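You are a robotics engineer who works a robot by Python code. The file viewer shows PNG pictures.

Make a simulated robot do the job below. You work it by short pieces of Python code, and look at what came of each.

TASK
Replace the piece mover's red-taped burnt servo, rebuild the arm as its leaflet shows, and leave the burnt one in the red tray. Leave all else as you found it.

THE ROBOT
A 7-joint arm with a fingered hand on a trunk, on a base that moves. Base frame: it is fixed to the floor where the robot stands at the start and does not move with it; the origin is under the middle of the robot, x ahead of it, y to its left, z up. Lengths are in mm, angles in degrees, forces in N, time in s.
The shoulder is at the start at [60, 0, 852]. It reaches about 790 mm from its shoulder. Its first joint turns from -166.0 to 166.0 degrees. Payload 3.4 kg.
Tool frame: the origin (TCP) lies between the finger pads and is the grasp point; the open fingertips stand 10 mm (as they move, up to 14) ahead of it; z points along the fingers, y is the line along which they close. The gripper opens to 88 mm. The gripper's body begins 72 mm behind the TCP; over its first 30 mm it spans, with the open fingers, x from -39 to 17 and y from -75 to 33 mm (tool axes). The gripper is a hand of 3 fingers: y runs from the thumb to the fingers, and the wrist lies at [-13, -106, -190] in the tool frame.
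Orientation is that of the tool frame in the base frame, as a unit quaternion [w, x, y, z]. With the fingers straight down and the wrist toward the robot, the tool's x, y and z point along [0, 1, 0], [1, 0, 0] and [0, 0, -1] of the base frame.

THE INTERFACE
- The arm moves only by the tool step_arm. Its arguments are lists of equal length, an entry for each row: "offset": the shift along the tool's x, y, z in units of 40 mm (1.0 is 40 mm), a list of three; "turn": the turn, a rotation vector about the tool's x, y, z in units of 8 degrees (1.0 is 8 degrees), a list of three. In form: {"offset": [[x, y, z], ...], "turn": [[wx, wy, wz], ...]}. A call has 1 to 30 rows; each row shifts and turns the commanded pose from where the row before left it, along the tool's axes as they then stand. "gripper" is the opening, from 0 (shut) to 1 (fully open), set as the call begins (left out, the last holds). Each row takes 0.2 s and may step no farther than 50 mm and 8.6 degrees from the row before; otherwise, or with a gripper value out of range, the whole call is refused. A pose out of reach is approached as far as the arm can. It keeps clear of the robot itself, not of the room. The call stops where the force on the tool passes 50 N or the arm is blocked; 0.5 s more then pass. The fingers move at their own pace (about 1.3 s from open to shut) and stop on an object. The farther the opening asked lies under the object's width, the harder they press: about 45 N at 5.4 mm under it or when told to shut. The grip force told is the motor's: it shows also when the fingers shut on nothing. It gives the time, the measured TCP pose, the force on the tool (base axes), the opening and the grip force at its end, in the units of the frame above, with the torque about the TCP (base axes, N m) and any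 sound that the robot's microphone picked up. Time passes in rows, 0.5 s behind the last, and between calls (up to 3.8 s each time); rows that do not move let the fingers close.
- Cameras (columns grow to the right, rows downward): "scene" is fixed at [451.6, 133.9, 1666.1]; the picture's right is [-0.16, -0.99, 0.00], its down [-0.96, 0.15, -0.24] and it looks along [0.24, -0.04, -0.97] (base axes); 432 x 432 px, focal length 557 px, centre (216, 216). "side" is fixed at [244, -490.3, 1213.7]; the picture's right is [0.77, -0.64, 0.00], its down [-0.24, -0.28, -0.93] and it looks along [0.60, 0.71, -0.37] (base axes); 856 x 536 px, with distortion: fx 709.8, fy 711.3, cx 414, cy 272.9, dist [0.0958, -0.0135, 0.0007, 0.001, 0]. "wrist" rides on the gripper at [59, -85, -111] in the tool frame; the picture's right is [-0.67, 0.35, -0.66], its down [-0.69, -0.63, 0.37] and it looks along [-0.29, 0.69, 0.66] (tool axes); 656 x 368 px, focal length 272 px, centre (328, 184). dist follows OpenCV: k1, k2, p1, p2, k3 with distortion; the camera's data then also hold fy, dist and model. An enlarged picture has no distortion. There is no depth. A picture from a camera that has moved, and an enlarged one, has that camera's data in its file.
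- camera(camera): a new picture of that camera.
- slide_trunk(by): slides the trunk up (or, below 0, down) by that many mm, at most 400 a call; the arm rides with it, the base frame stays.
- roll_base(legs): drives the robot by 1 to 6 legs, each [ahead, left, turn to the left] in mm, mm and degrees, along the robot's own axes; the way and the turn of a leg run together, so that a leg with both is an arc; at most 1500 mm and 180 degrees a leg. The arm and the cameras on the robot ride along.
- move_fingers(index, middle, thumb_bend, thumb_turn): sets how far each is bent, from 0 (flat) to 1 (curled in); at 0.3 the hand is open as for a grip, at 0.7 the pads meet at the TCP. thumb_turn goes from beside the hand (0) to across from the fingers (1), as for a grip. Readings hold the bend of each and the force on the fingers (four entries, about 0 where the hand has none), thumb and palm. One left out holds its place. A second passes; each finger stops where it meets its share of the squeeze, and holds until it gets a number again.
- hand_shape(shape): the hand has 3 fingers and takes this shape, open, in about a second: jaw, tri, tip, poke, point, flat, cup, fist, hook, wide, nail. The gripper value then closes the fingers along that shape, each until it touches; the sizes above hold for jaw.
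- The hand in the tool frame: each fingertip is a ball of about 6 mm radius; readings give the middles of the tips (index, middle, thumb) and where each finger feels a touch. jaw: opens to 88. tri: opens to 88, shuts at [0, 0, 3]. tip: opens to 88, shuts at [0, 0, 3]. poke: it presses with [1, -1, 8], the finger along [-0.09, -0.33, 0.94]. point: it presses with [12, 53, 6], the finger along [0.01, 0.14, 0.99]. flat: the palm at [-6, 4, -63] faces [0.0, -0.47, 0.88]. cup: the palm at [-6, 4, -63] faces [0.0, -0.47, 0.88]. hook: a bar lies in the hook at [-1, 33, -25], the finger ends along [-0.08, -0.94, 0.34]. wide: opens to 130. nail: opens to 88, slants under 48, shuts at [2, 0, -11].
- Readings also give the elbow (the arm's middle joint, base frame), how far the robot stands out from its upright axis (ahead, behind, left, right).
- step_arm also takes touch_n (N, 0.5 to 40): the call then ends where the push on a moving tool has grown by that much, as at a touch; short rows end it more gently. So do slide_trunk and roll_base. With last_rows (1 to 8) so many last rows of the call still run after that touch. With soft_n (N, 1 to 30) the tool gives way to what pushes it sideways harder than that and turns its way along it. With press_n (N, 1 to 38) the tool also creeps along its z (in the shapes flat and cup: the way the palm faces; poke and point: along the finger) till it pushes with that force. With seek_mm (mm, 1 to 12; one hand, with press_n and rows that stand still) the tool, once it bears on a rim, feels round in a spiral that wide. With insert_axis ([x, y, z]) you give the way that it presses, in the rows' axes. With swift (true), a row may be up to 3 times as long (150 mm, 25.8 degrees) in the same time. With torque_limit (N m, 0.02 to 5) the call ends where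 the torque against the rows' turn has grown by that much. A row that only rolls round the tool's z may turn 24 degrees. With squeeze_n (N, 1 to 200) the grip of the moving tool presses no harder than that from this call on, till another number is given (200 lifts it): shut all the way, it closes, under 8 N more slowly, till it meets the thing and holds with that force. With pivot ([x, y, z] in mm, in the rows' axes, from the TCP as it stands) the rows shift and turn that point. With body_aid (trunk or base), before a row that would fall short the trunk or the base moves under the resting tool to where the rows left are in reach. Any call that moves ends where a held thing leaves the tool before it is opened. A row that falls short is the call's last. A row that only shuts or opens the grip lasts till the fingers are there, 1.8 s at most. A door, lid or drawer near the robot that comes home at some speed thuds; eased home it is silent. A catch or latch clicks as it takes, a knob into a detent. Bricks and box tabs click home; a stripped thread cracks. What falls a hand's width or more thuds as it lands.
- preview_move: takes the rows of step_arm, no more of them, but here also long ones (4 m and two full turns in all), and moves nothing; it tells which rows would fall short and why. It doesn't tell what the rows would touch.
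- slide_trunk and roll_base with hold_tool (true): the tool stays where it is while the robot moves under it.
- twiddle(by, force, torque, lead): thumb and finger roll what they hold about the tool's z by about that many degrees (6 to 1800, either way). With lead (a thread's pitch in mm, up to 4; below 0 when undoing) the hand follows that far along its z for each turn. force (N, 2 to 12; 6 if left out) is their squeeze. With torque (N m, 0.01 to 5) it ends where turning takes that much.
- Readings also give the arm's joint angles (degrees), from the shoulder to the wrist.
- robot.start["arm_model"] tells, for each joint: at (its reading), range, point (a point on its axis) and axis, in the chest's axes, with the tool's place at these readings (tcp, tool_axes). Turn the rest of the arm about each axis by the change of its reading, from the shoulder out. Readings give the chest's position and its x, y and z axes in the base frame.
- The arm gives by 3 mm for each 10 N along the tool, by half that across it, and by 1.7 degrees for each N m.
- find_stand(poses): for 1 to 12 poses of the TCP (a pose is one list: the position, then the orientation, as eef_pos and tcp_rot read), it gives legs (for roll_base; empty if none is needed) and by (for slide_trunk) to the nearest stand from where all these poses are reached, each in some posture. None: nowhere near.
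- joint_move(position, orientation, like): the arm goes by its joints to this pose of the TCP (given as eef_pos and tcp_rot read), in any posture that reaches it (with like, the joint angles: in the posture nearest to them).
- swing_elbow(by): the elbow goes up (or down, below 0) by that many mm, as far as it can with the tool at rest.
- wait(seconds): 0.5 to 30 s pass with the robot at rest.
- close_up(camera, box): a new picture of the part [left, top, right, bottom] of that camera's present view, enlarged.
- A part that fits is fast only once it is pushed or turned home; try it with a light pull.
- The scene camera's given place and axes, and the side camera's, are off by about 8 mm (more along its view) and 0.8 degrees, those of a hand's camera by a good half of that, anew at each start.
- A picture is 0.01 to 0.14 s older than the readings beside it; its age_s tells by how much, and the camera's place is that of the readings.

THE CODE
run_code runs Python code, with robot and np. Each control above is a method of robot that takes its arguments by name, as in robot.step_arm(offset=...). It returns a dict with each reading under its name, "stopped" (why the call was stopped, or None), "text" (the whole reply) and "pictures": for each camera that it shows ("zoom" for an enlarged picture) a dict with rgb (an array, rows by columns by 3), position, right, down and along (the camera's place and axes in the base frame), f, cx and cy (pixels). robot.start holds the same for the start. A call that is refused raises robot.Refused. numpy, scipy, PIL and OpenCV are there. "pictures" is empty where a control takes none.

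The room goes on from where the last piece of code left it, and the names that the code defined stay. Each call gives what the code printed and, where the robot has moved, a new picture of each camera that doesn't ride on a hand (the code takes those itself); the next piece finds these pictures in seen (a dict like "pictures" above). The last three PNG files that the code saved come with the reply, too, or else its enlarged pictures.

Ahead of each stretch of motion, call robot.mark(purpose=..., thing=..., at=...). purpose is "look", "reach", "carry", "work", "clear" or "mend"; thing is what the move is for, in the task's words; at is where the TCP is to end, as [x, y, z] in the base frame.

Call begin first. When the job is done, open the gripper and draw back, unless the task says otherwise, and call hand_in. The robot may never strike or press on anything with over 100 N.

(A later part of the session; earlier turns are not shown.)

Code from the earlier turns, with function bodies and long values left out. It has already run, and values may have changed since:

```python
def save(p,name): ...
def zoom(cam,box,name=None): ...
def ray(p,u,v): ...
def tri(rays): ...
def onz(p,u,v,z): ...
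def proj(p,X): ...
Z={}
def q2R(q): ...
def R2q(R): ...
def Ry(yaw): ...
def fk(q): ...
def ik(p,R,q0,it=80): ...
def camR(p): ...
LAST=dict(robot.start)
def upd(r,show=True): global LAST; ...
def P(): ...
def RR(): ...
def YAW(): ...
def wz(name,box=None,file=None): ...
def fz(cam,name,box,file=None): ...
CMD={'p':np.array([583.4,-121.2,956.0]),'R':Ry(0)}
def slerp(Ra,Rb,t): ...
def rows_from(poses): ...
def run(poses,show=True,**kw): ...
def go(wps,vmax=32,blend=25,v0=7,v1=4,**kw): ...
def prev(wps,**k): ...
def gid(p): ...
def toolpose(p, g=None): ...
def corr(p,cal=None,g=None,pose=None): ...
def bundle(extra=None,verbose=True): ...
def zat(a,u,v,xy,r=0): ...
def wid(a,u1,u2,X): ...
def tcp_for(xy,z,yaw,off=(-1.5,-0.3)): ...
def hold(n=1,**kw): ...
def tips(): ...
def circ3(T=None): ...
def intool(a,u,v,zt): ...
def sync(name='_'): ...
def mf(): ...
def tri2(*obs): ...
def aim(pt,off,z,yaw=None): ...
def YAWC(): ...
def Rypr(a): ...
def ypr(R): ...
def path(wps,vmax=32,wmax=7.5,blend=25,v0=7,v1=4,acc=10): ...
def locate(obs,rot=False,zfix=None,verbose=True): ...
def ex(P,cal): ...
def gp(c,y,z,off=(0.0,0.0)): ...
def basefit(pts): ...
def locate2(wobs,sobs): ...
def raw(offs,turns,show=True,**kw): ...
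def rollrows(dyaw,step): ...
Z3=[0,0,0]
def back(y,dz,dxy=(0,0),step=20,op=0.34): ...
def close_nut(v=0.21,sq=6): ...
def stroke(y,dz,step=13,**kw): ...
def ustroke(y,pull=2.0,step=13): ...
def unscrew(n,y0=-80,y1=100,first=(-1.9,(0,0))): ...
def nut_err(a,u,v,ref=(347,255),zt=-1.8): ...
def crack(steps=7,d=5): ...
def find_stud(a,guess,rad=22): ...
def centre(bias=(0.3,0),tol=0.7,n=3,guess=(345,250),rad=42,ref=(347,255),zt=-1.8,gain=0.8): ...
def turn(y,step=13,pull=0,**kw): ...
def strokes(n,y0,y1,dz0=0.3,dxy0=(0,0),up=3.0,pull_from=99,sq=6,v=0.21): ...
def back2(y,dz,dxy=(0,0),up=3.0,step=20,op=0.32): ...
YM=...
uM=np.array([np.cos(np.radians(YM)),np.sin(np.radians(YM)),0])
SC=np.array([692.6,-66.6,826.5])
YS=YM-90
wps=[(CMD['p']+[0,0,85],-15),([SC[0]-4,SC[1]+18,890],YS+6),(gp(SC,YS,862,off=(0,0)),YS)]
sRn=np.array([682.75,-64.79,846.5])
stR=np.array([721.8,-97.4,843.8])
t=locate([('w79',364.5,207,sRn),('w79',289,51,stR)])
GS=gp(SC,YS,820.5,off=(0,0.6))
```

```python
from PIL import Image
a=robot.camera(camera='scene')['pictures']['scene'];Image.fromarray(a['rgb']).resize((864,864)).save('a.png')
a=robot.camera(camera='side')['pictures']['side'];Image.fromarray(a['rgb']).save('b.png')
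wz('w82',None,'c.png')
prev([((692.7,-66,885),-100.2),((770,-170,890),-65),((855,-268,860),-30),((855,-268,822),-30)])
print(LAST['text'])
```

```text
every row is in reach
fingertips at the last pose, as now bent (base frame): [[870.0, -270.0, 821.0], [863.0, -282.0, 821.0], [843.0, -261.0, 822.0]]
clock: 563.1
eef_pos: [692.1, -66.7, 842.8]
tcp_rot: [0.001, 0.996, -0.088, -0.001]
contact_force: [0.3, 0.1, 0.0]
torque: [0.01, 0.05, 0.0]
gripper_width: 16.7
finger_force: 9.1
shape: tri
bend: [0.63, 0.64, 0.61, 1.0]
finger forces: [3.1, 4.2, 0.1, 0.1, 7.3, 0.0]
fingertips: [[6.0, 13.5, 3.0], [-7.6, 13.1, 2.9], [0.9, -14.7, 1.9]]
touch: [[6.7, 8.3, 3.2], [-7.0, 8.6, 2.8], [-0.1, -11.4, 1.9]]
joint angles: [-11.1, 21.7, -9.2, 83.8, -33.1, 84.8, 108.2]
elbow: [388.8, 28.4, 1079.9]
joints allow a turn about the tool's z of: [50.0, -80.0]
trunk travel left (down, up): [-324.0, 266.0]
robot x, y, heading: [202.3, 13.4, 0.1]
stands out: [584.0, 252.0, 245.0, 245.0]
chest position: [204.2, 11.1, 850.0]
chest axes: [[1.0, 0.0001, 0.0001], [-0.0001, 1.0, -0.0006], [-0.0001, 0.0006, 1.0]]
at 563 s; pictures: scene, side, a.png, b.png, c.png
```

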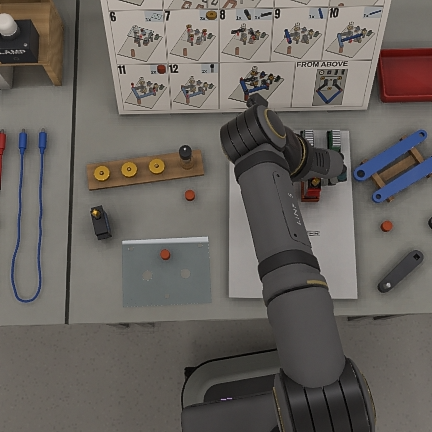

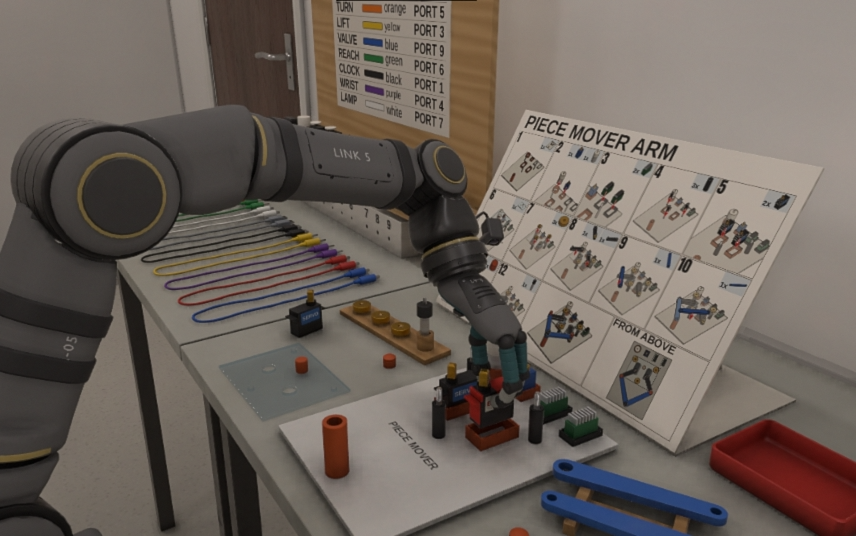

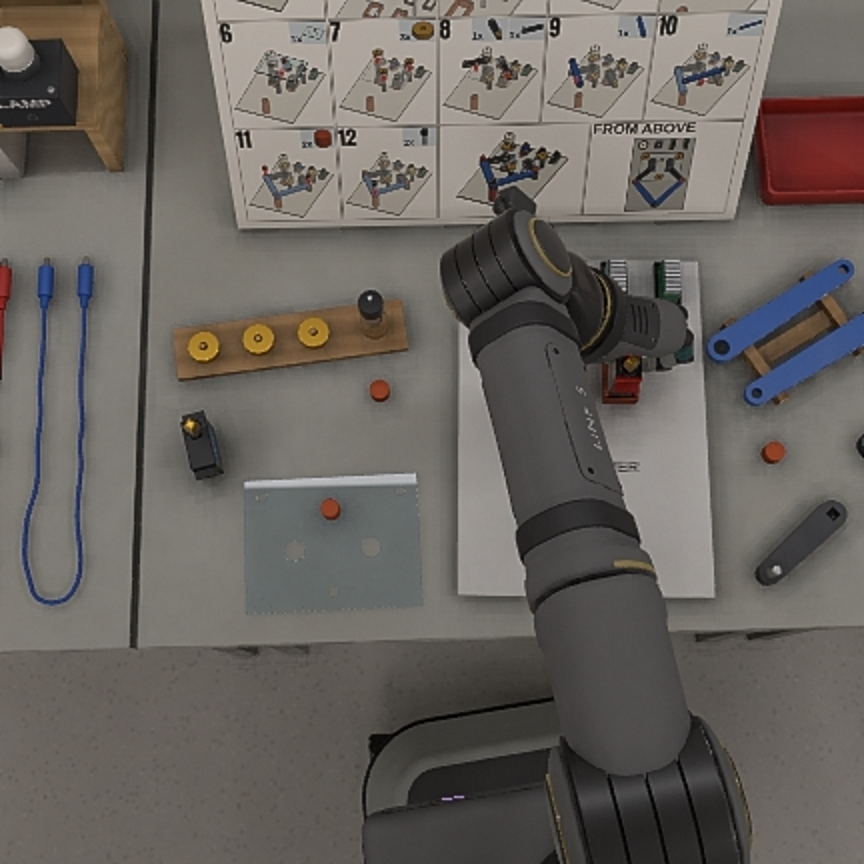

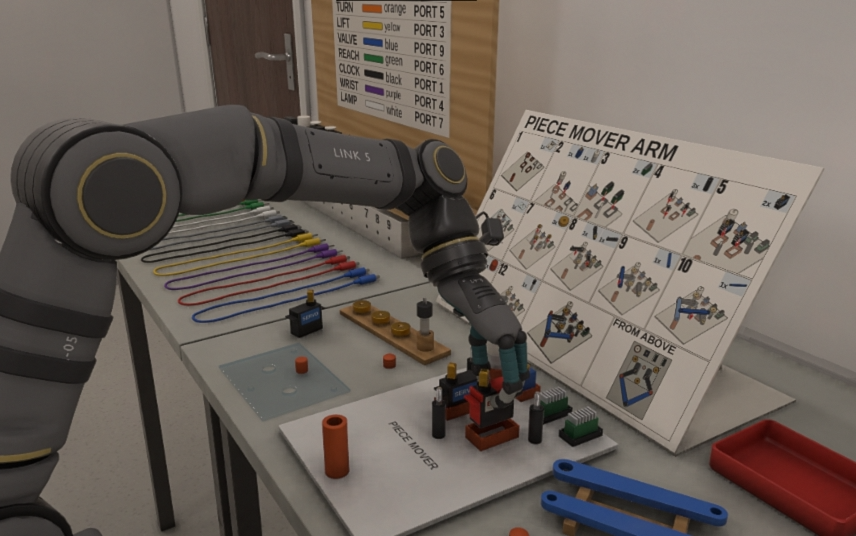

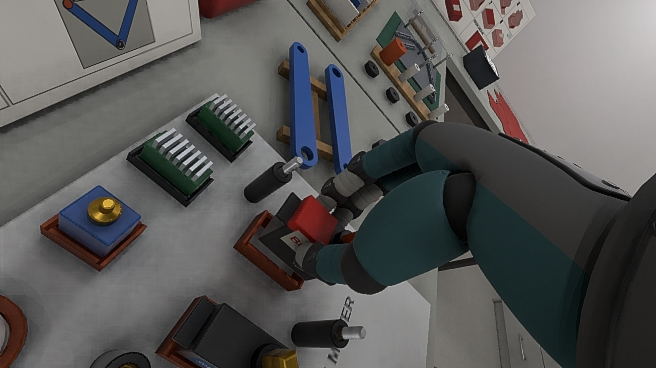

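```python
robot.mark(purpose='carry',thing='burnt servo',at=[857,-273,816])
w=[((692.7,-66,892),-100.2),((775,-175,895),-65),((857,-273,875),-30),((857,-273,825),-30)]
prev(w)
go(w)
wz('w83',None,'a.png')
fz('side','s83',[680,380,856,536],'b.png')
```

```text
would fall short: row 12, 13 (row 12: the arm is stretched; short by 8.0 mm and 2.0 degrees; another posture of the arm reaches the last pose; with body_aid the robot looks for a place from which the rows are in reach)
fingertips at the last pose, as now bent (base frame): [[872.0, -275.0, 824.0], [865.0, -287.0, 824.0], [845.0, -266.0, 825.0]]
t=566.1 p [ 843.9 -258.6  877.9] yaw -35.23 zax [ 0.31 -0.1 ] F [0.3, -0.2, -0.9] T [0.0, 0.02, -0.01] w 17.5 ff 9.1 stop: None
at 566 s; pictures: scene, side, a.png, b.png
```

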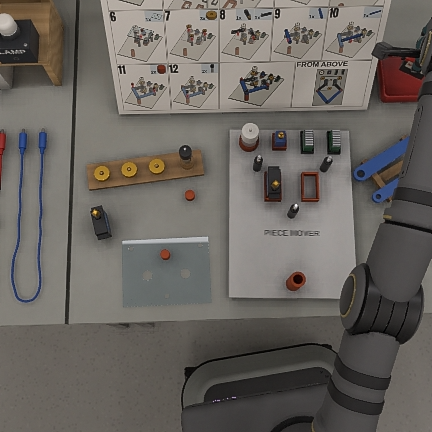

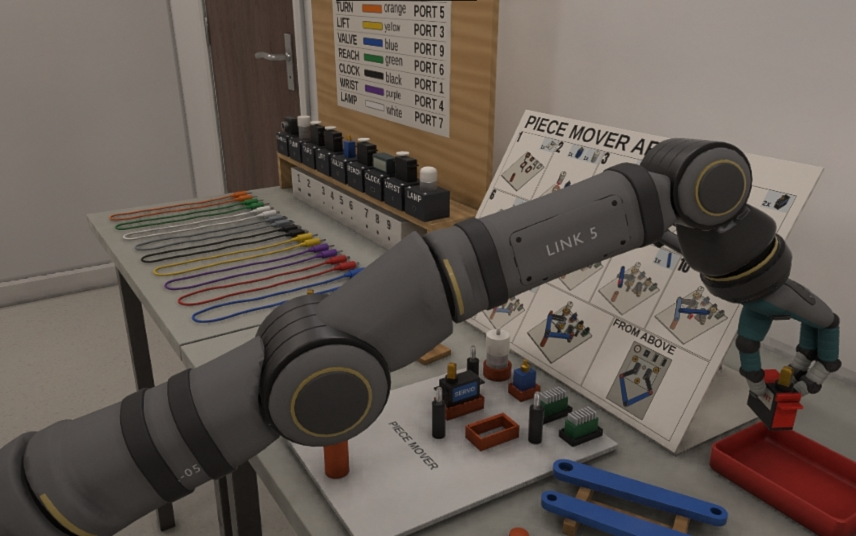

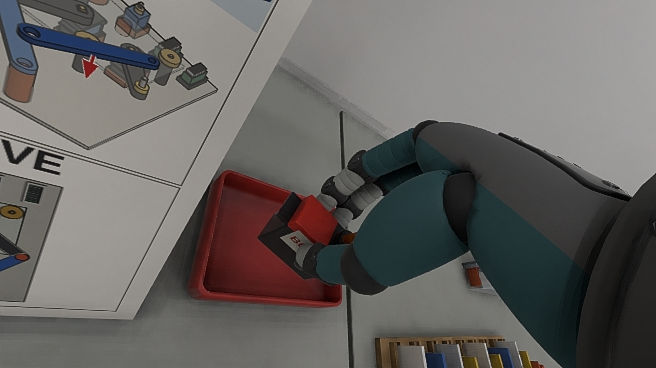

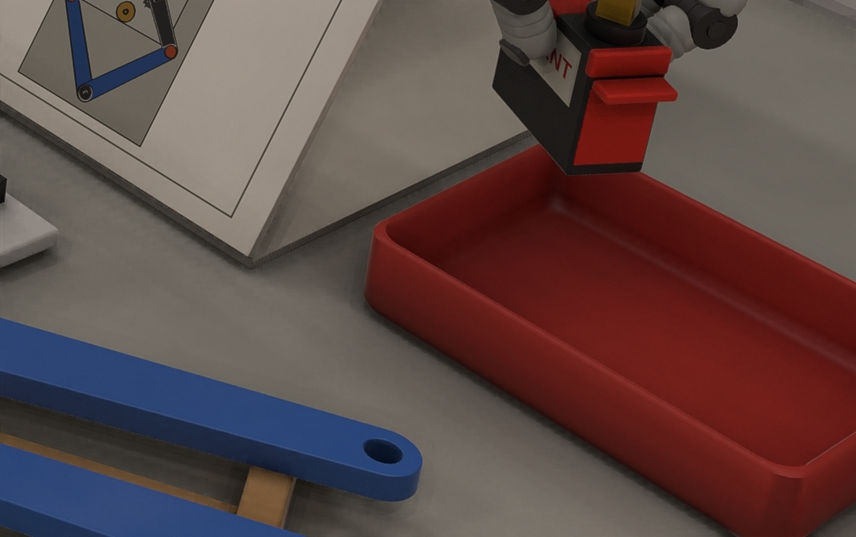

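```python
print(LAST['text'][:900])
sync();print(CMD)
for tgt,y in (((855,-268,824),-30),((853,-266,824),-30),((852,-266,824),-33)):
    prev([(tgt,y)])
```

```text
clock: 566.1
eef_pos: [843.9, -258.6, 877.9]
tcp_rot: [0.002, 0.888, 0.46, 0.002]
contact_force: [0.3, -0.2, -0.9]
torque: [0.0, 0.02, -0.01]
gripper_width: 17.5
finger_force: 9.1
shape: tri
bend: [0.64, 0.64, 0.61, 1.0]
finger forces: [2.6, 4.4, 0.0, 0.0, 6.9, 0.0]
fingertips: [[6.0, 13.5, 3.0], [-7.6, 13.1, 2.9], [0.0, -15.8, 2.3]]
touch: [[7.2, 9.2, 3.3], [-6.6, 8.3, 3.3], [0.0, -11.1, 1.6]]
joint angles: [24.9, 59.6, 5.0, 15.1, -12.1, 68.9, 12.2]
elbow: [484.9, -86.7, 952.8]
out of reach, approached as far as the arm can: row 12 (row 12: the arm is stretched; short by 9.0 mm and 2.0 degrees)
joints allow a turn about the tool's z of: [0.0, -10.0]
trunk travel left (down, up): [-324.0, 266.0]
robot x, y, heading: [202.3, 13.4, 0.1]
stands out: [679.0, 252.0, 245.0, 305.0]
chest position: [204.5, 10.7, 850.3]
chest axes: [[1.0, 0.0, -0.0002], [0.0, 1.0, -0.0001], [0.0002, 0.0001, 1.0]]
{'p': array([ 844.34, -258.49,  878.64]), 'R': array([[ 0.58,  0.81,  0.  ],
       [ 0.81, -0.58, -0.  ],
       [ 0.  ,  0.  , -1.  ]])}
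every row is in reach
fingertips at the last pose, as now bent (base frame): [[869.0, -269.0, 821.0], [862.0, -281.0, 822.0], [841.0, -261.0, 822.0]]
every row is in reach
fingertips at the last pose, as now bent (base frame): [[867.0, -267.0, 821.0], [860.0, -279.0, 822.0], [839.0, -259.0, 822.0]]
every row is in reach
fingertips at the last pose, as now bent (base frame): [[866.0, -267.0, 821.0], [858.0, -279.0, 822.0], [839.0, -258.0, 822.0]]
at 566 s; pictures: scene, side
```

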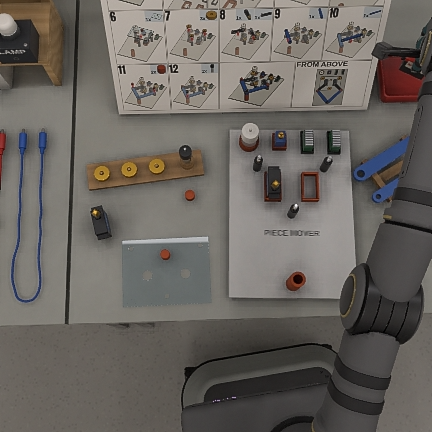

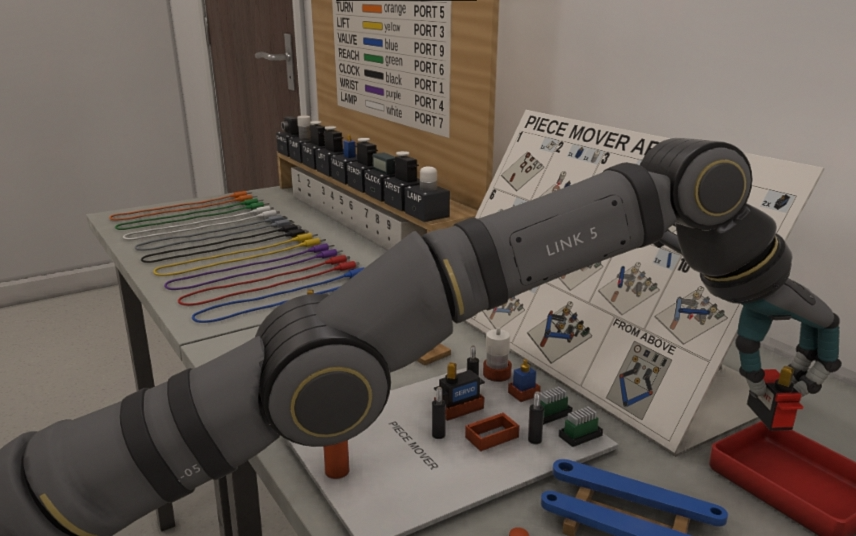

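```python
robot.mark(purpose='carry',thing='burnt servo',at=[855,-268,816])
go([((855,-268,824),-30)])
print(LAST['text'][:600])
R0=CMD['R'].copy();p0=CMD['p'].copy()
r=run([(p0+[0,0,-2*i],R0) for i in range(1,8)],touch_n=2)
wz('w84',None,'a.png')
fz('side','s84',[680,380,856,536],'b.png')
```

```text
t=567.7 p [ 854.9 -268.4  822.8] yaw -29.84 zax [0. 0.] F [0.7, -0.5, -0.5] T [-0.01, 0.02, 0.02] w 17.5 ff 8.9 stop: None
clock: 567.7
eef_pos: [854.9, -268.4, 822.8]
tcp_rot: [0.0, 0.865, 0.501, 0.0]
contact_force: [0.7, -0.5, -0.5]
torque: [-0.01, 0.02, 0.02]
gripper_width: 17.5
finger_force: 8.9
shape: tri
bend: [0.64, 0.64, 0.61, 1.0]
finger forces: [2.7, 4.2, 0.1, 0.1, 6.9, 0.0]
fingertips: [[6.0, 13.5, 3.0], [-7.6, 13.1, 2.9], [0.0, -15.8, 2.3]]
touch: [[6.9, 8.6, 3.2], [-6.7, 9.2, 3.7], [-0.5, -11.5, 2.0]]
joint angles: [26.9, 57.8, 4.4, 28.9, -7.5, 56.5, 6.0]
elbow: [479.5, -98.2, 961.8]
joints allow a turn about the tool's z of: [20.0, -10.0]
trunk travel left (down, up): [-324.0, 266.0]
robot x, y, head
t=569.5 p [ 855.3 -268.7  816.6] yaw -29.84 zax [0. 0.] F [-0.4, 0.4, -0.2] T [0.0, 0.0, 0.05] w 17.6 ff 9.0 stop: stopped in row 7: the force on the tool changed by as much as was asked; the commanded pose now lies on the row's line, as far along as the tool got
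STOPPED stopped in row 7: the force on the tool changed by as much as was asked; the commanded pose now lies on the row's line, as far along as the tool got
at 570 s; pictures: scene, side, a.png, b.png
```

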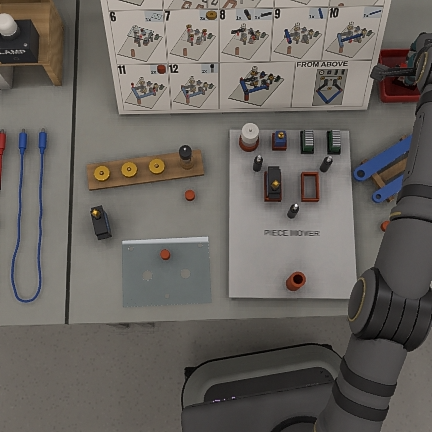

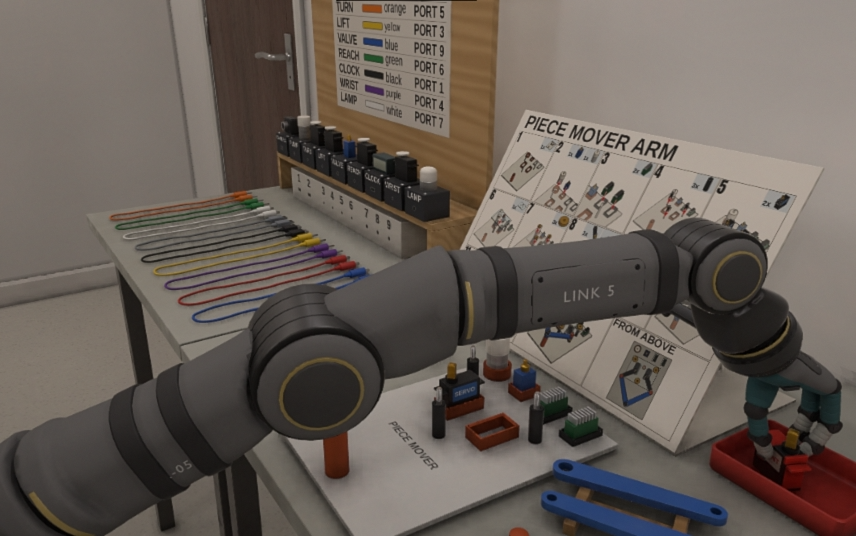

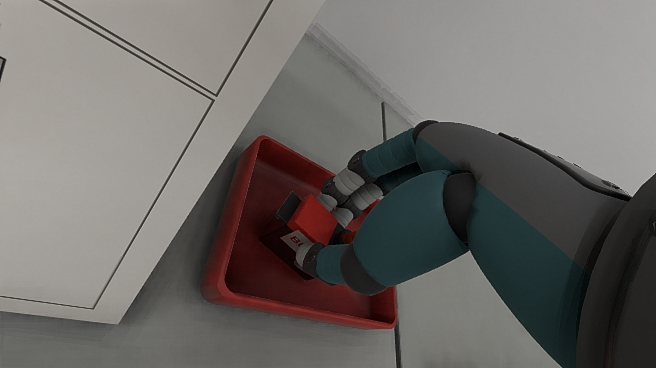

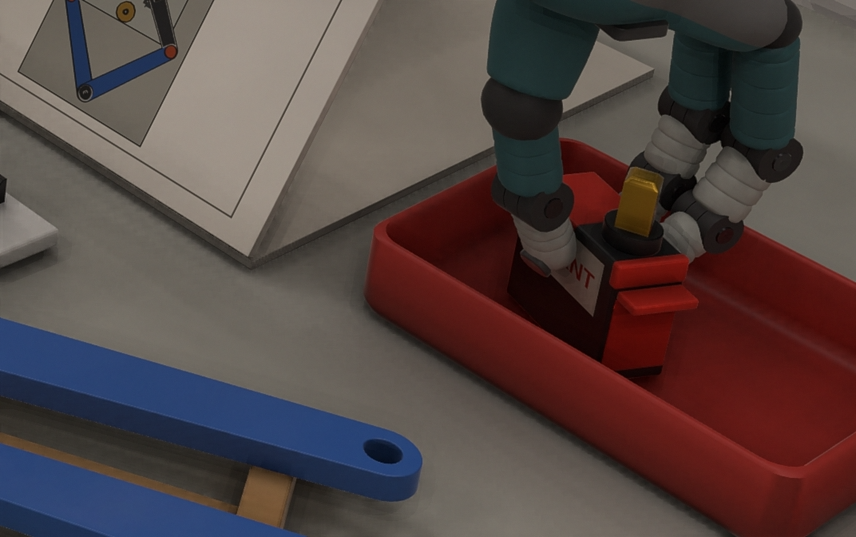

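```python
sync();print(CMD['p'])
SP=np.array([684.5,271.3]);YSP=95.6
GSP=gp(SP,YSP,813,off=(0,0.6))
w=[((853,-266,862),-30),((770,-160,895),-5),((690,120,900),65),(np.r_[GSP[:2],880],YSP),(np.r_[GSP[:2],835],YSP)]
print(len(path(w)));prev(w)
print(GS,GSP)
```

```text
[ 854.8  -268.68  815.85]
27
would fall short: row 4, 5 (row 4: the arm is stretched; short by 5.0 mm and 3.0 degrees; another posture of the arm reaches the last pose; with body_aid the robot looks for a place from which the rows are in reach)
fingertips at the last pose, as now bent (base frame): [[683.0, 286.0, 829.0], [696.0, 280.0, 829.0], [678.0, 258.0, 830.0]]
[692.71 -66.01 820.5 ] [684.25 270.75 813.  ]
at 570 s; pictures: scene, side
```

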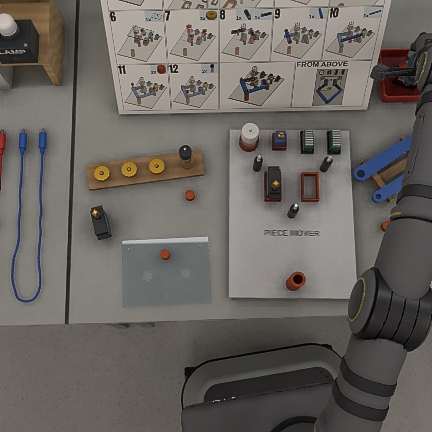

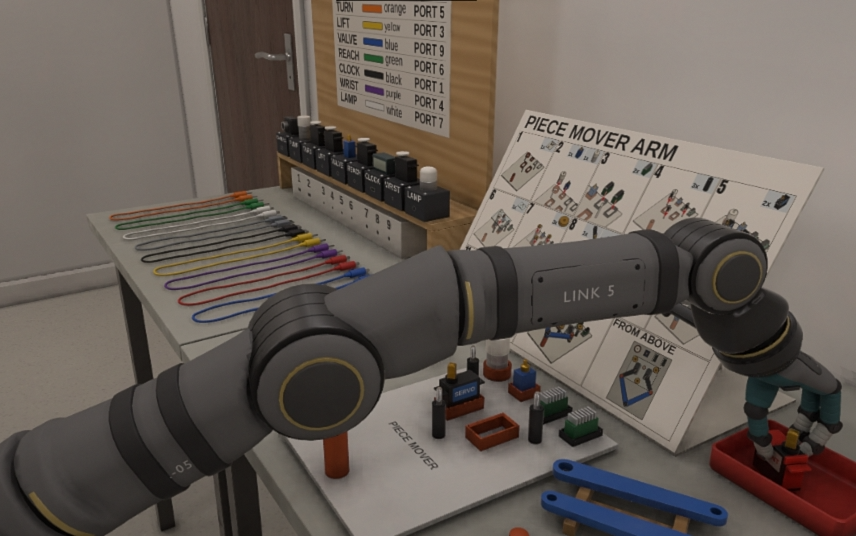

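```python
for w0,w1 in ((((851,-265,853),-30),((815,-235,875),-27)),(((850,-264,852),-30),((810,-230,870),-27))):
    w=[w0,w1,((740,-130,897),0),((690,120,900),65),(np.r_[GSP[:2],880],YSP),(np.r_[GSP[:2],835],YSP)]
    pp=path(w,blend=12);print(len(pp));prev(w,blend=12)
    print([(np.round(p).tolist()) for p,R in pp[:8]])
```

```text
28
would fall short: row 5 (row 5: the arm is stretched; short by 9.0 mm and 7.0 degrees; another posture of the arm reaches the last pose; with body_aid the robot looks for a place from which the rows are in reach)
fingertips at the last pose, as now bent (base frame): [[683.0, 286.0, 829.0], [696.0, 280.0, 829.0], [678.0, 258.0, 830.0]]
[[855.0, -268.0, 818.0], [854.0, -268.0, 823.0], [853.0, -267.0, 830.0], [852.0, -266.0, 840.0], [851.0, -265.0, 849.0], [835.0, -252.0, 863.0], [813.0, -232.0, 875.0], [795.0, -207.0, 881.0]]
28
would fall short: row 5 (row 5: the arm is stretched; short by 7.0 mm and 6.0 degrees; another posture of the arm reaches the last pose; with body_aid the robot looks for a place from which the rows are in reach)
fingertips at the last pose, as now bent (base frame): [[683.0, 286.0, 829.0], [696.0, 281.0, 829.0], [678.0, 258.0, 830.0]]
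[[855.0, -268.0, 818.0], [854.0, -268.0, 823.0], [853.0, -267.0, 830.0], [852.0, -266.0, 839.0], [851.0, -265.0, 848.0], [834.0, -250.0, 859.0], [811.0, -230.0, 869.0], [793.0, -205.0, 877.0]]
at 570 s; pictures: scene, side
```

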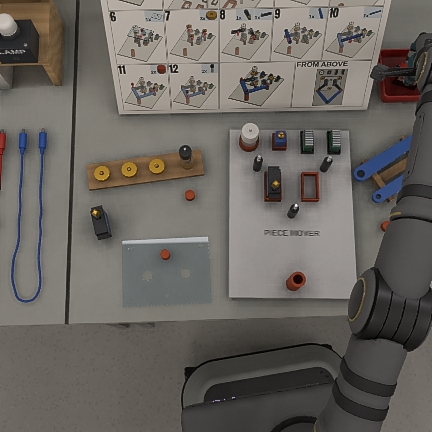

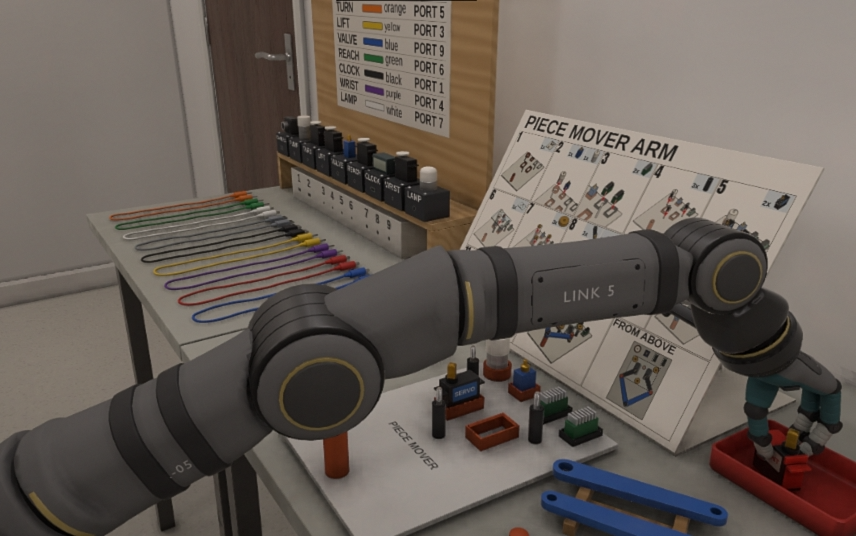

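```python
for tg in ((853,-267,840),(851,-265,850),(850,-264,853)):
    prev([(tg,-30)])
```

```text
every row is in reach
fingertips at the last pose, as now bent (base frame): [[865.0, -274.0, 837.0], [853.0, -281.0, 837.0], [845.0, -253.0, 838.0]]
would fall short: row 5, 6 (row 5: the arm is stretched; short by 3.0 mm and 3.0 degrees; the last pose is in reach with the trunk moved by 50.0 mm; with body_aid the robot looks for a place from which the rows are in reach)
fingertips at the last pose, as now bent (base frame): [[863.0, -272.0, 847.0], [851.0, -279.0, 847.0], [843.0, -251.0, 848.0]]
would fall short: row 5, 6 (row 5: the arm is stretched; short by 4.0 mm and 3.0 degrees; the last pose is in reach with the trunk moved by 50.0 mm; with body_aid the robot looks for a place from which the rows are in reach)
fingertips at the last pose, as now bent (base frame): [[862.0, -271.0, 850.0], [850.0, -278.0, 850.0], [842.0, -250.0, 850.0]]
at 570 s; pictures: scene, side
```

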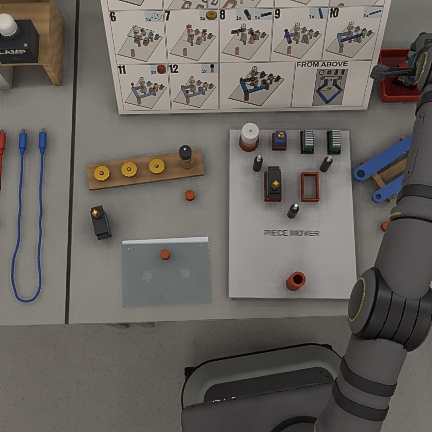

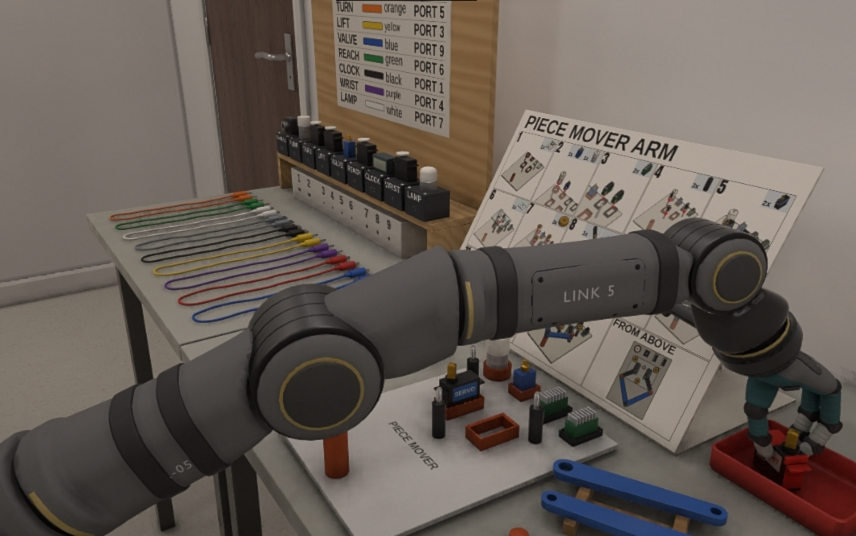

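```python
print(CMD['p'],YAWC(),ypr(CMD['R']),ypr(RR()))
print(robot.preview_move(offset=[[0,0,0]],turn=[[0,0,0]])['text'])
print(robot.preview_move(offset=[[0,0,-0.5]],turn=[[0,0,0]])['text'])
print(LAST['text'])
print(rows_from(path([((853,-267,840),-30)])))
```

```text
[ 854.8  -268.68  815.85] -29.864505110870724 [ 0.14 -0.2   0.08] [0.16 0.   0.  ]
every row is in reach
fingertips at the last pose, as now bent (base frame): [[869.0, -269.0, 813.0], [862.0, -281.0, 813.0], [841.0, -261.0, 813.0]]
every row is in reach
fingertips at the last pose, as now bent (base frame): [[869.0, -268.0, 833.0], [862.0, -281.0, 833.0], [841.0, -261.0, 833.0]]
clock: 569.5
eef_pos: [855.3, -268.7, 816.6]
tcp_rot: [0.0, 0.865, 0.501, 0.0]
contact_force: [-0.4, 0.4, -0.2]
torque: [0.0, 0.0, 0.05]
gripper_width: 17.6
finger_force: 9.0
shape: tri
bend: [0.64, 0.64, 0.61, 1.0]
finger forces: [2.7, 4.8, 0.1, 0.1, 7.6, 0.1]
fingertips: [[6.0, 13.5, 3.0], [-7.6, 13.1, 2.9], [0.0, -15.8, 2.3]]
touch: [[7.0, 8.7, 3.1], [-6.7, 8.7, 3.1], [0.2, -11.6, 2.0]]
joint angles: [27.1, 56.7, 4.3, 32.3, -7.5, 54.2, 6.2]
elbow: [475.8, -94.6, 965.9]
joints allow a turn about the tool's z of: [20.0, -20.0]
trunk travel left (down, up): [-325.0, 265.0]
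robot x, y, heading: [202.3, 13.4, 0.1]
stands out: [690.0, 252.0, 245.0, 313.0]
chest position: [203.6, 9.8, 850.8]
chest axes: [[1.0, 0.0, -0.0001], [0.0, 1.0, -0.0001], [0.0001, 0.0001, 1.0]]
stopped in row 7: the force on the tool changed by as much as was asked; the commanded pose now lies on the row's line, as far along as the tool got
([[0.0005852912594129639, -0.003018076435445098, -0.029976767363029254], [0.0012448998301497357, -0.007365968948270999, -0.07280028399484276], [0.0012900159658215421, -0.011806266926331103, -0.11562277519710888], [0.0002208621481497622, -0.014080257471373567, -0.13703377388367444], [-0.0010431547602931363, -0.0109382197575343, -0.10705904337365571], [-0.0014292523069599312, -0.007763030536489917, -0.07708433062376978], [-0.0011675621898055032, -0.004669090301117749, -0.04710821090200717], [-0.0004890353292183803, -0.0016774182311881949, -0.01713055239227036]], [[0.00015168538314007043, 0.0015101088338718856, 0.18700981057038446], [0.0002320393150754376, 0.003612944103575902, 0.4541675666002131], [-2.8455803435889126e-05, 0.005579620506620276, 0.7213273363274042], [-0.0006654025790648988, 0.006362820928728267, 0.854909772375837], [-0.0009980131418195445, 0.00478577638384739, 0.6679003358044607], [-0.0009782899682222908, 0.0033451777987071043, 0.4808891818823153], [-0.0007048863097212692, 0.0020028211693844185, 0.2938770540606131], [-0.00027645566783472556, 0.0007205015737768841, 0.10686443930451509]])
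at 570 s; pictures: scene, side
```

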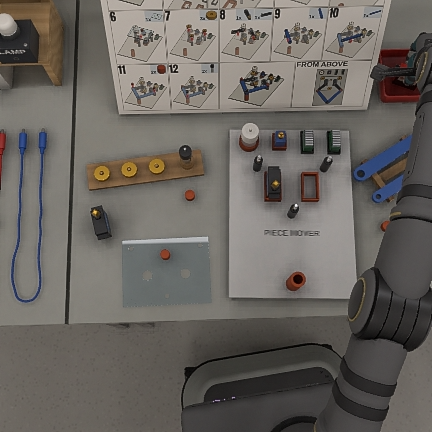

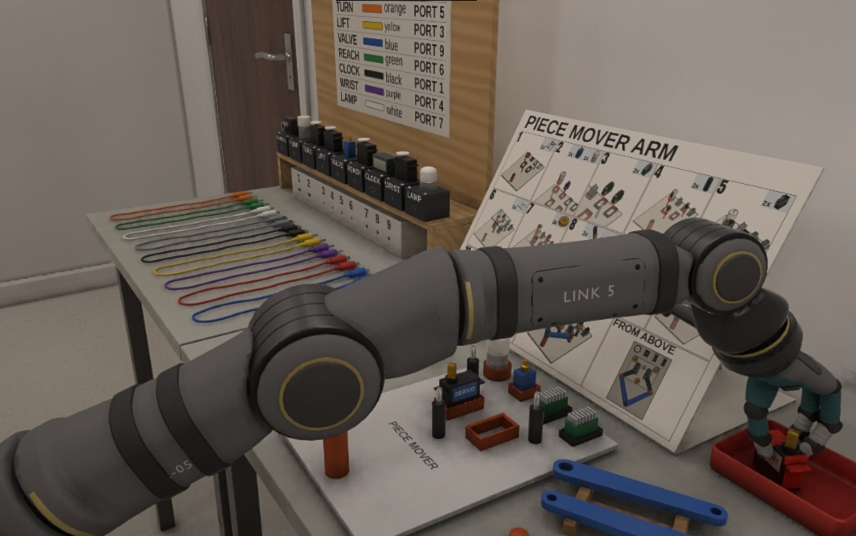

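```python
R0=np.array([[0,1,0],[1,0,0],[0,0,-1.]])
print(ypr(CMD['R']),Ry(-30))
GSP=gp(SP,YSP,813,off=(0,0.6));print(GSP)
w=[((852,-266,858),-30),((800,-215,885),-22),((735,-110,897),5),((690,120,900),65),(np.r_[GSP[:2],880],YSP),(np.r_[GSP[:2],835],YSP)]
pp=path(w,blend=15);print(len(pp));prev(w,blend=15)
print([(np.round(p).tolist()) for p,R in pp[:8]])
```

```text
[-29.86  -0.2    0.08] [[ 0.5   0.87  0.  ]
 [ 0.87 -0.5   0.  ]
 [ 0.    0.   -1.  ]]
[684.56 270.7  813.  ]
26
every row is in reach
fingertips at the last pose, as now bent (base frame): [[676.0, 284.0, 830.0], [690.0, 285.0, 830.0], [686.0, 256.0, 831.0]]
[[854.0, -268.0, 823.0], [853.0, -267.0, 839.0], [845.0, -260.0, 861.0], [825.0, -240.0, 872.0], [805.0, -219.0, 883.0], [787.0, -194.0, 887.0], [771.0, -168.0, 890.0], [755.0, -142.0, 893.0]]
at 570 s; pictures: scene, side
```

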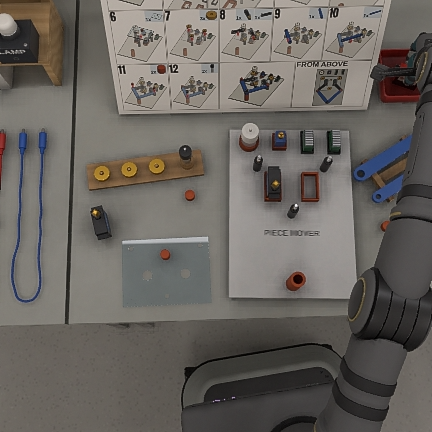

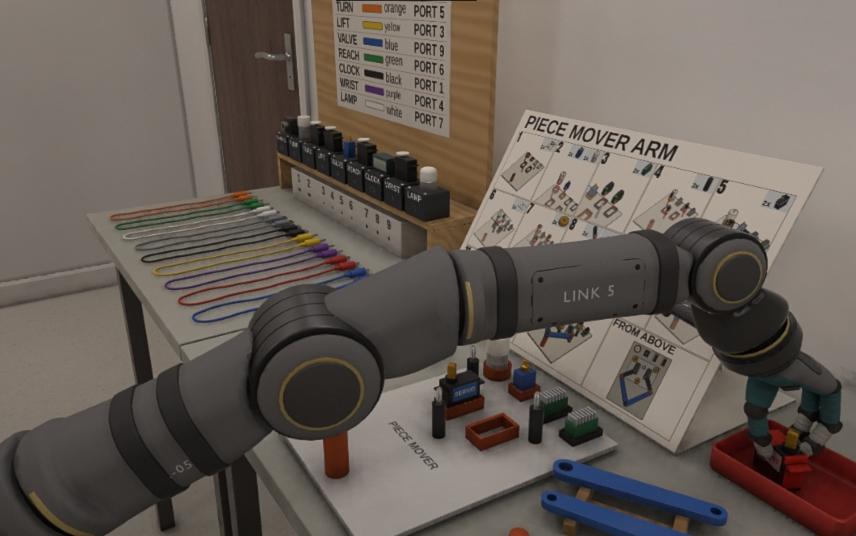

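```python
robot.mark(purpose='clear',thing='burnt servo',at=[852,-266,858])
hold(2,gripper=0.37)
robot.mark(purpose='reach',thing='spare servo',at=[float(a) for a in GSP])
w=[((852,-266,862),-30),((800,-215,887),-22),((735,-110,897),5),((690,120,900),65),(np.r_[GSP[:2],880],YSP),(np.r_[GSP[:2],835],YSP)]
pp=path(w,blend=15,acc=6)
off,tr=rows_from(pp[:30]);t=robot.preview_move(offset=off,turn=tr)['text'];print(len(pp),t)
if 'every row' in t:
    run(pp)
    wz('w85',[200,150,400,330],'a.png')
    fz('side','s85',[270,270,350,350],'b.png')
    fz('scene','c85',[372,35,432,115],'c.png')
```

```text
t=571.1 p [ 855.4 -268.7  816.2] yaw -29.84 zax [0. 0.] F [-0.2, -0.3, -0.5] T [-0.01, 0.05, 0.01] w 32.3 ff 0.1 stop: None
28 every row is in reach
fingertips at the last pose, as now bent (base frame): [[675.0, 293.0, 830.0], [689.0, 294.0, 829.0], [686.0, 249.0, 831.0]]
t=577.1 p [684.5 271.5 833.5] yaw 95.50 zax [ 0.23 -0.1 ] F [-0.2, -0.3, 0.5] T [-0.02, -0.02, -0.01] w 32.0 ff 0.1 stop: None
at 577 s; pictures: scene, side, a.png, b.png, c.png
```

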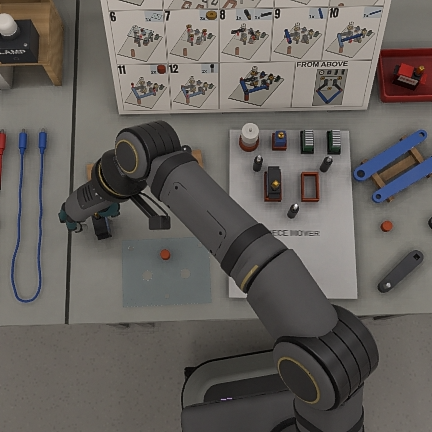

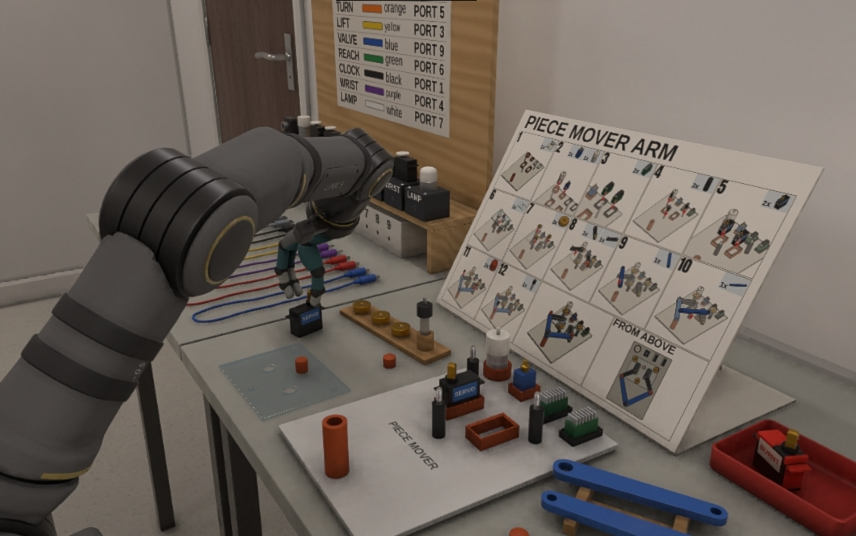

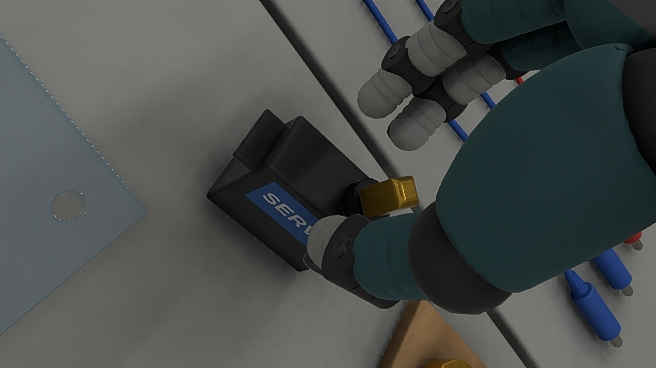

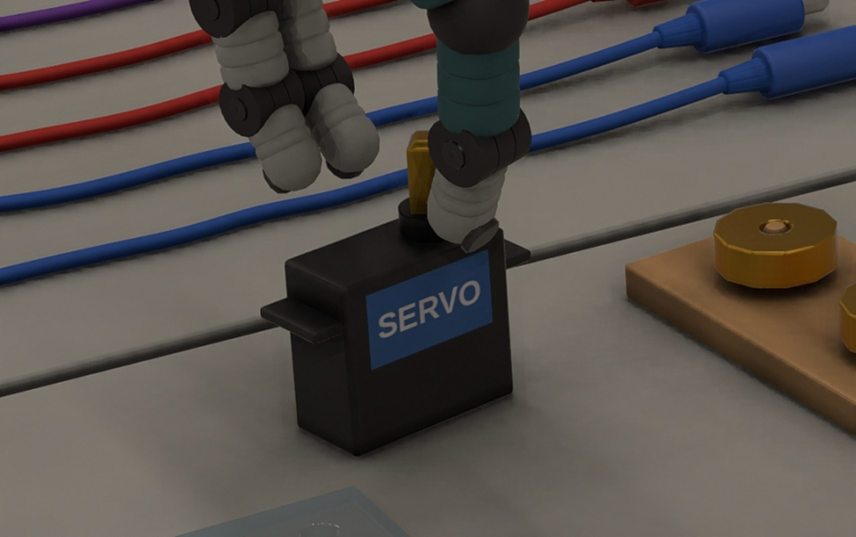

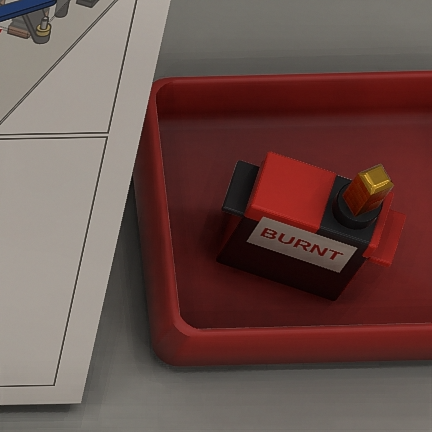

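```python
t,Rt=toolpose(Z['w85']);print(t)
for n,(u,v,z) in dict(bot=(207,197,781),bot2=(299,272,781),topA=(277,166,819),topB=(303,116,819),topC=(371,178,819),shaft=(410,192,838.5)).items():
    print(n,intool('w85',u,v,t[2]-z))
import cv2
def draw(name,segs,file,pts=(),scale=2,pose=None,gamma=0.6):
    c=corr(Z[name],pose=pose) if pose is not None else corr(Z[name])
    im=(255*(Z[name]['rgb']/255.)**gamma).astype(np.uint8);im=cv2.resize(im,None,fx=scale,fy=scale,interpolation=cv2.INTER_CUBIC)
    for a,b in segs:
        A=(proj(c,a)+.0)*scale;B=(proj(c,b)+.0)*scale
        cv2.line(im,tuple(int(round(x*16)) for x in A),tuple(int(round(x*16)) for x in B),(0,255,0),1,cv2.LINE_AA,4)
    for a in pts:
        A=proj(c,a)*scale;cv2.circle(im,tuple(int(round(x)) for x in A),3,(255,0,255),-1)
    Image.fromarray(im).save(file)
def boxsegs(c,ang,l,w_,z0,z1):
    u=np.array([np.cos(np.radians(ang)),np.sin(np.radians(ang))]);v=np.array([-u[1],u[0]])
    cs=[np.array(c[:2])+a*u*l/2+b*v*w_/2 for a,b in ((1,1),(1,-1),(-1,-1),(-1,1))];s=[]
    for i in range(4):
        s+=[(np.r_[cs[i],z0],np.r_[cs[(i+1)%4],z0]),(np.r_[cs[i],z1],np.r_[cs[(i+1)%4],z1]),(np.r_[cs[i],z0],np.r_[cs[i],z1])]
    return s
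draw('w85',boxsegs(SP,5.6,40,20,781,819),'a.png',[(694.9,272.5,838.5)])
draw('s85',boxsegs(SP,5.6,40,20,781,819),'b.png',[(694.9,272.5,838.5)],scale=1)
```

```text
[684.5  271.55 833.28]
bot [19.6  -8.29 52.28]
bot2 [-19.23  -8.26  52.28]
topA [18.49 -8.03 14.28]
topB [19.99  9.37 14.28]
topC [-7.82  9.7  14.28]
shaft [-9.45  0.   -5.22]
at 577 s; pictures: a.png, b.png
```

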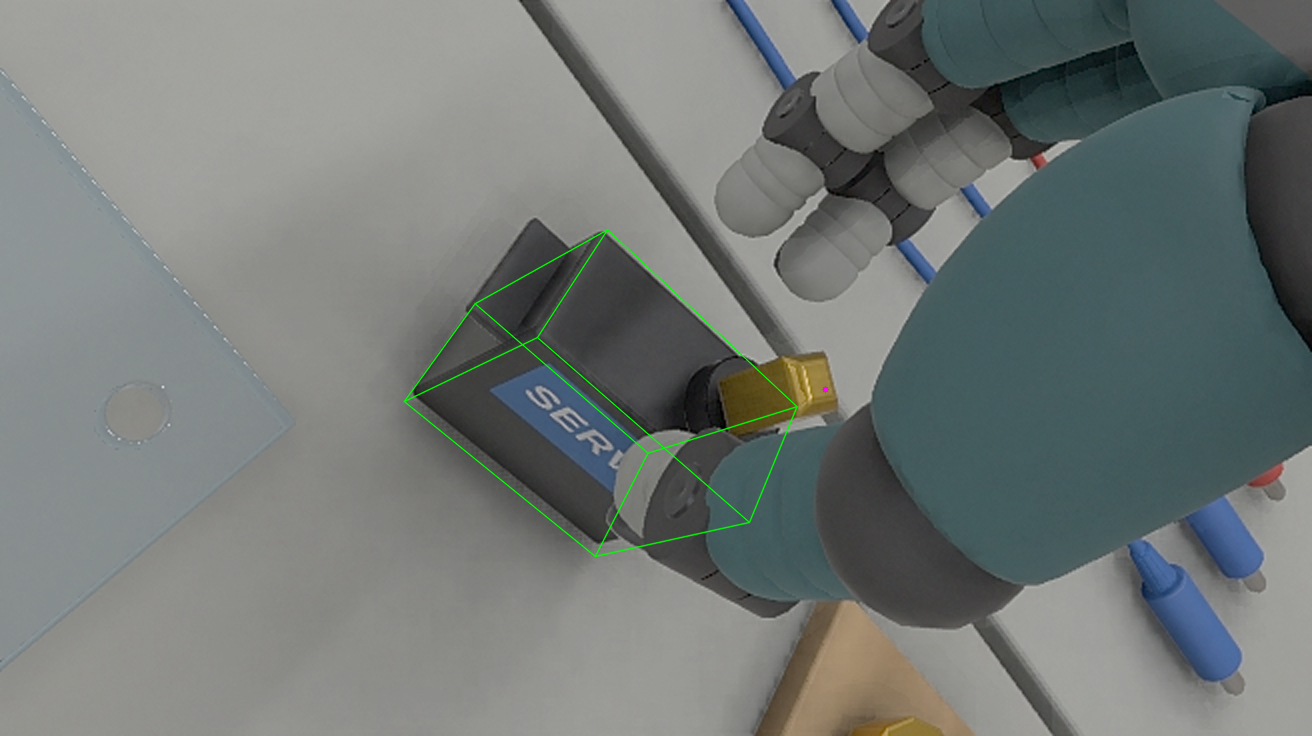

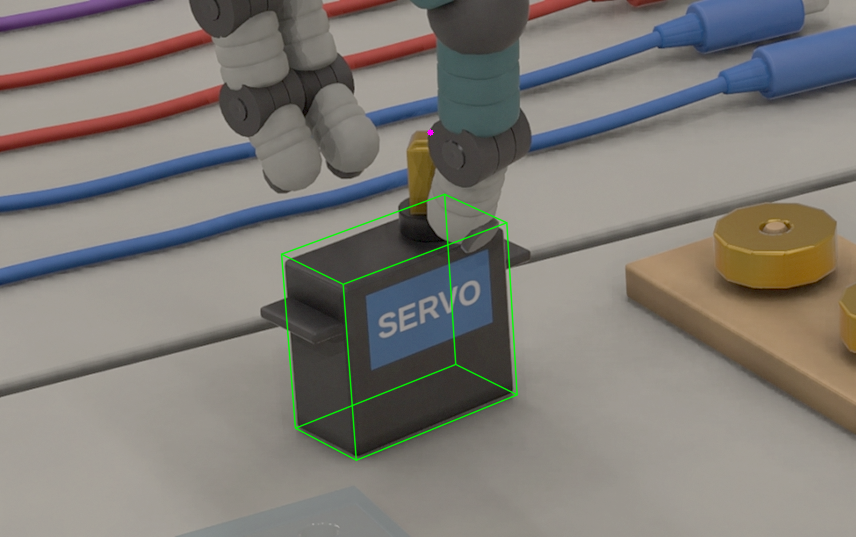

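```python
go([(GSP,YSP)])
hold(4,gripper=0,squeeze_n=9);tips()
wz('w86',[200,150,400,330],'a.png')
save(Z['w80b'],'b.png')
```

```text
t=578.0 p [683.  272.3 812.6] yaw 95.50 zax [ 0.23 -0.1 ] F [-1.1, 0.2, 0.9] T [0.0, 0.04, 0.03] w 32.0 ff 0.1 stop: None
t=579.6 p [683.1 272.2 812.8] yaw 95.50 zax [ 0.23 -0.1 ] F [-0.1, -0.8, 0.0] T [0.01, 0.01, 0.01] w 15.4 ff 8.7 stop: None
tips [[6.8, 12.2, 3.3], [-8.4, 12.7, 2.7], [-0.4, -16.2, 3.4]] ff [3.4, 4.5, 0.0, 0.0, 8.1, 0.1]
at 580 s; pictures: scene, side, a.png, b.png
```

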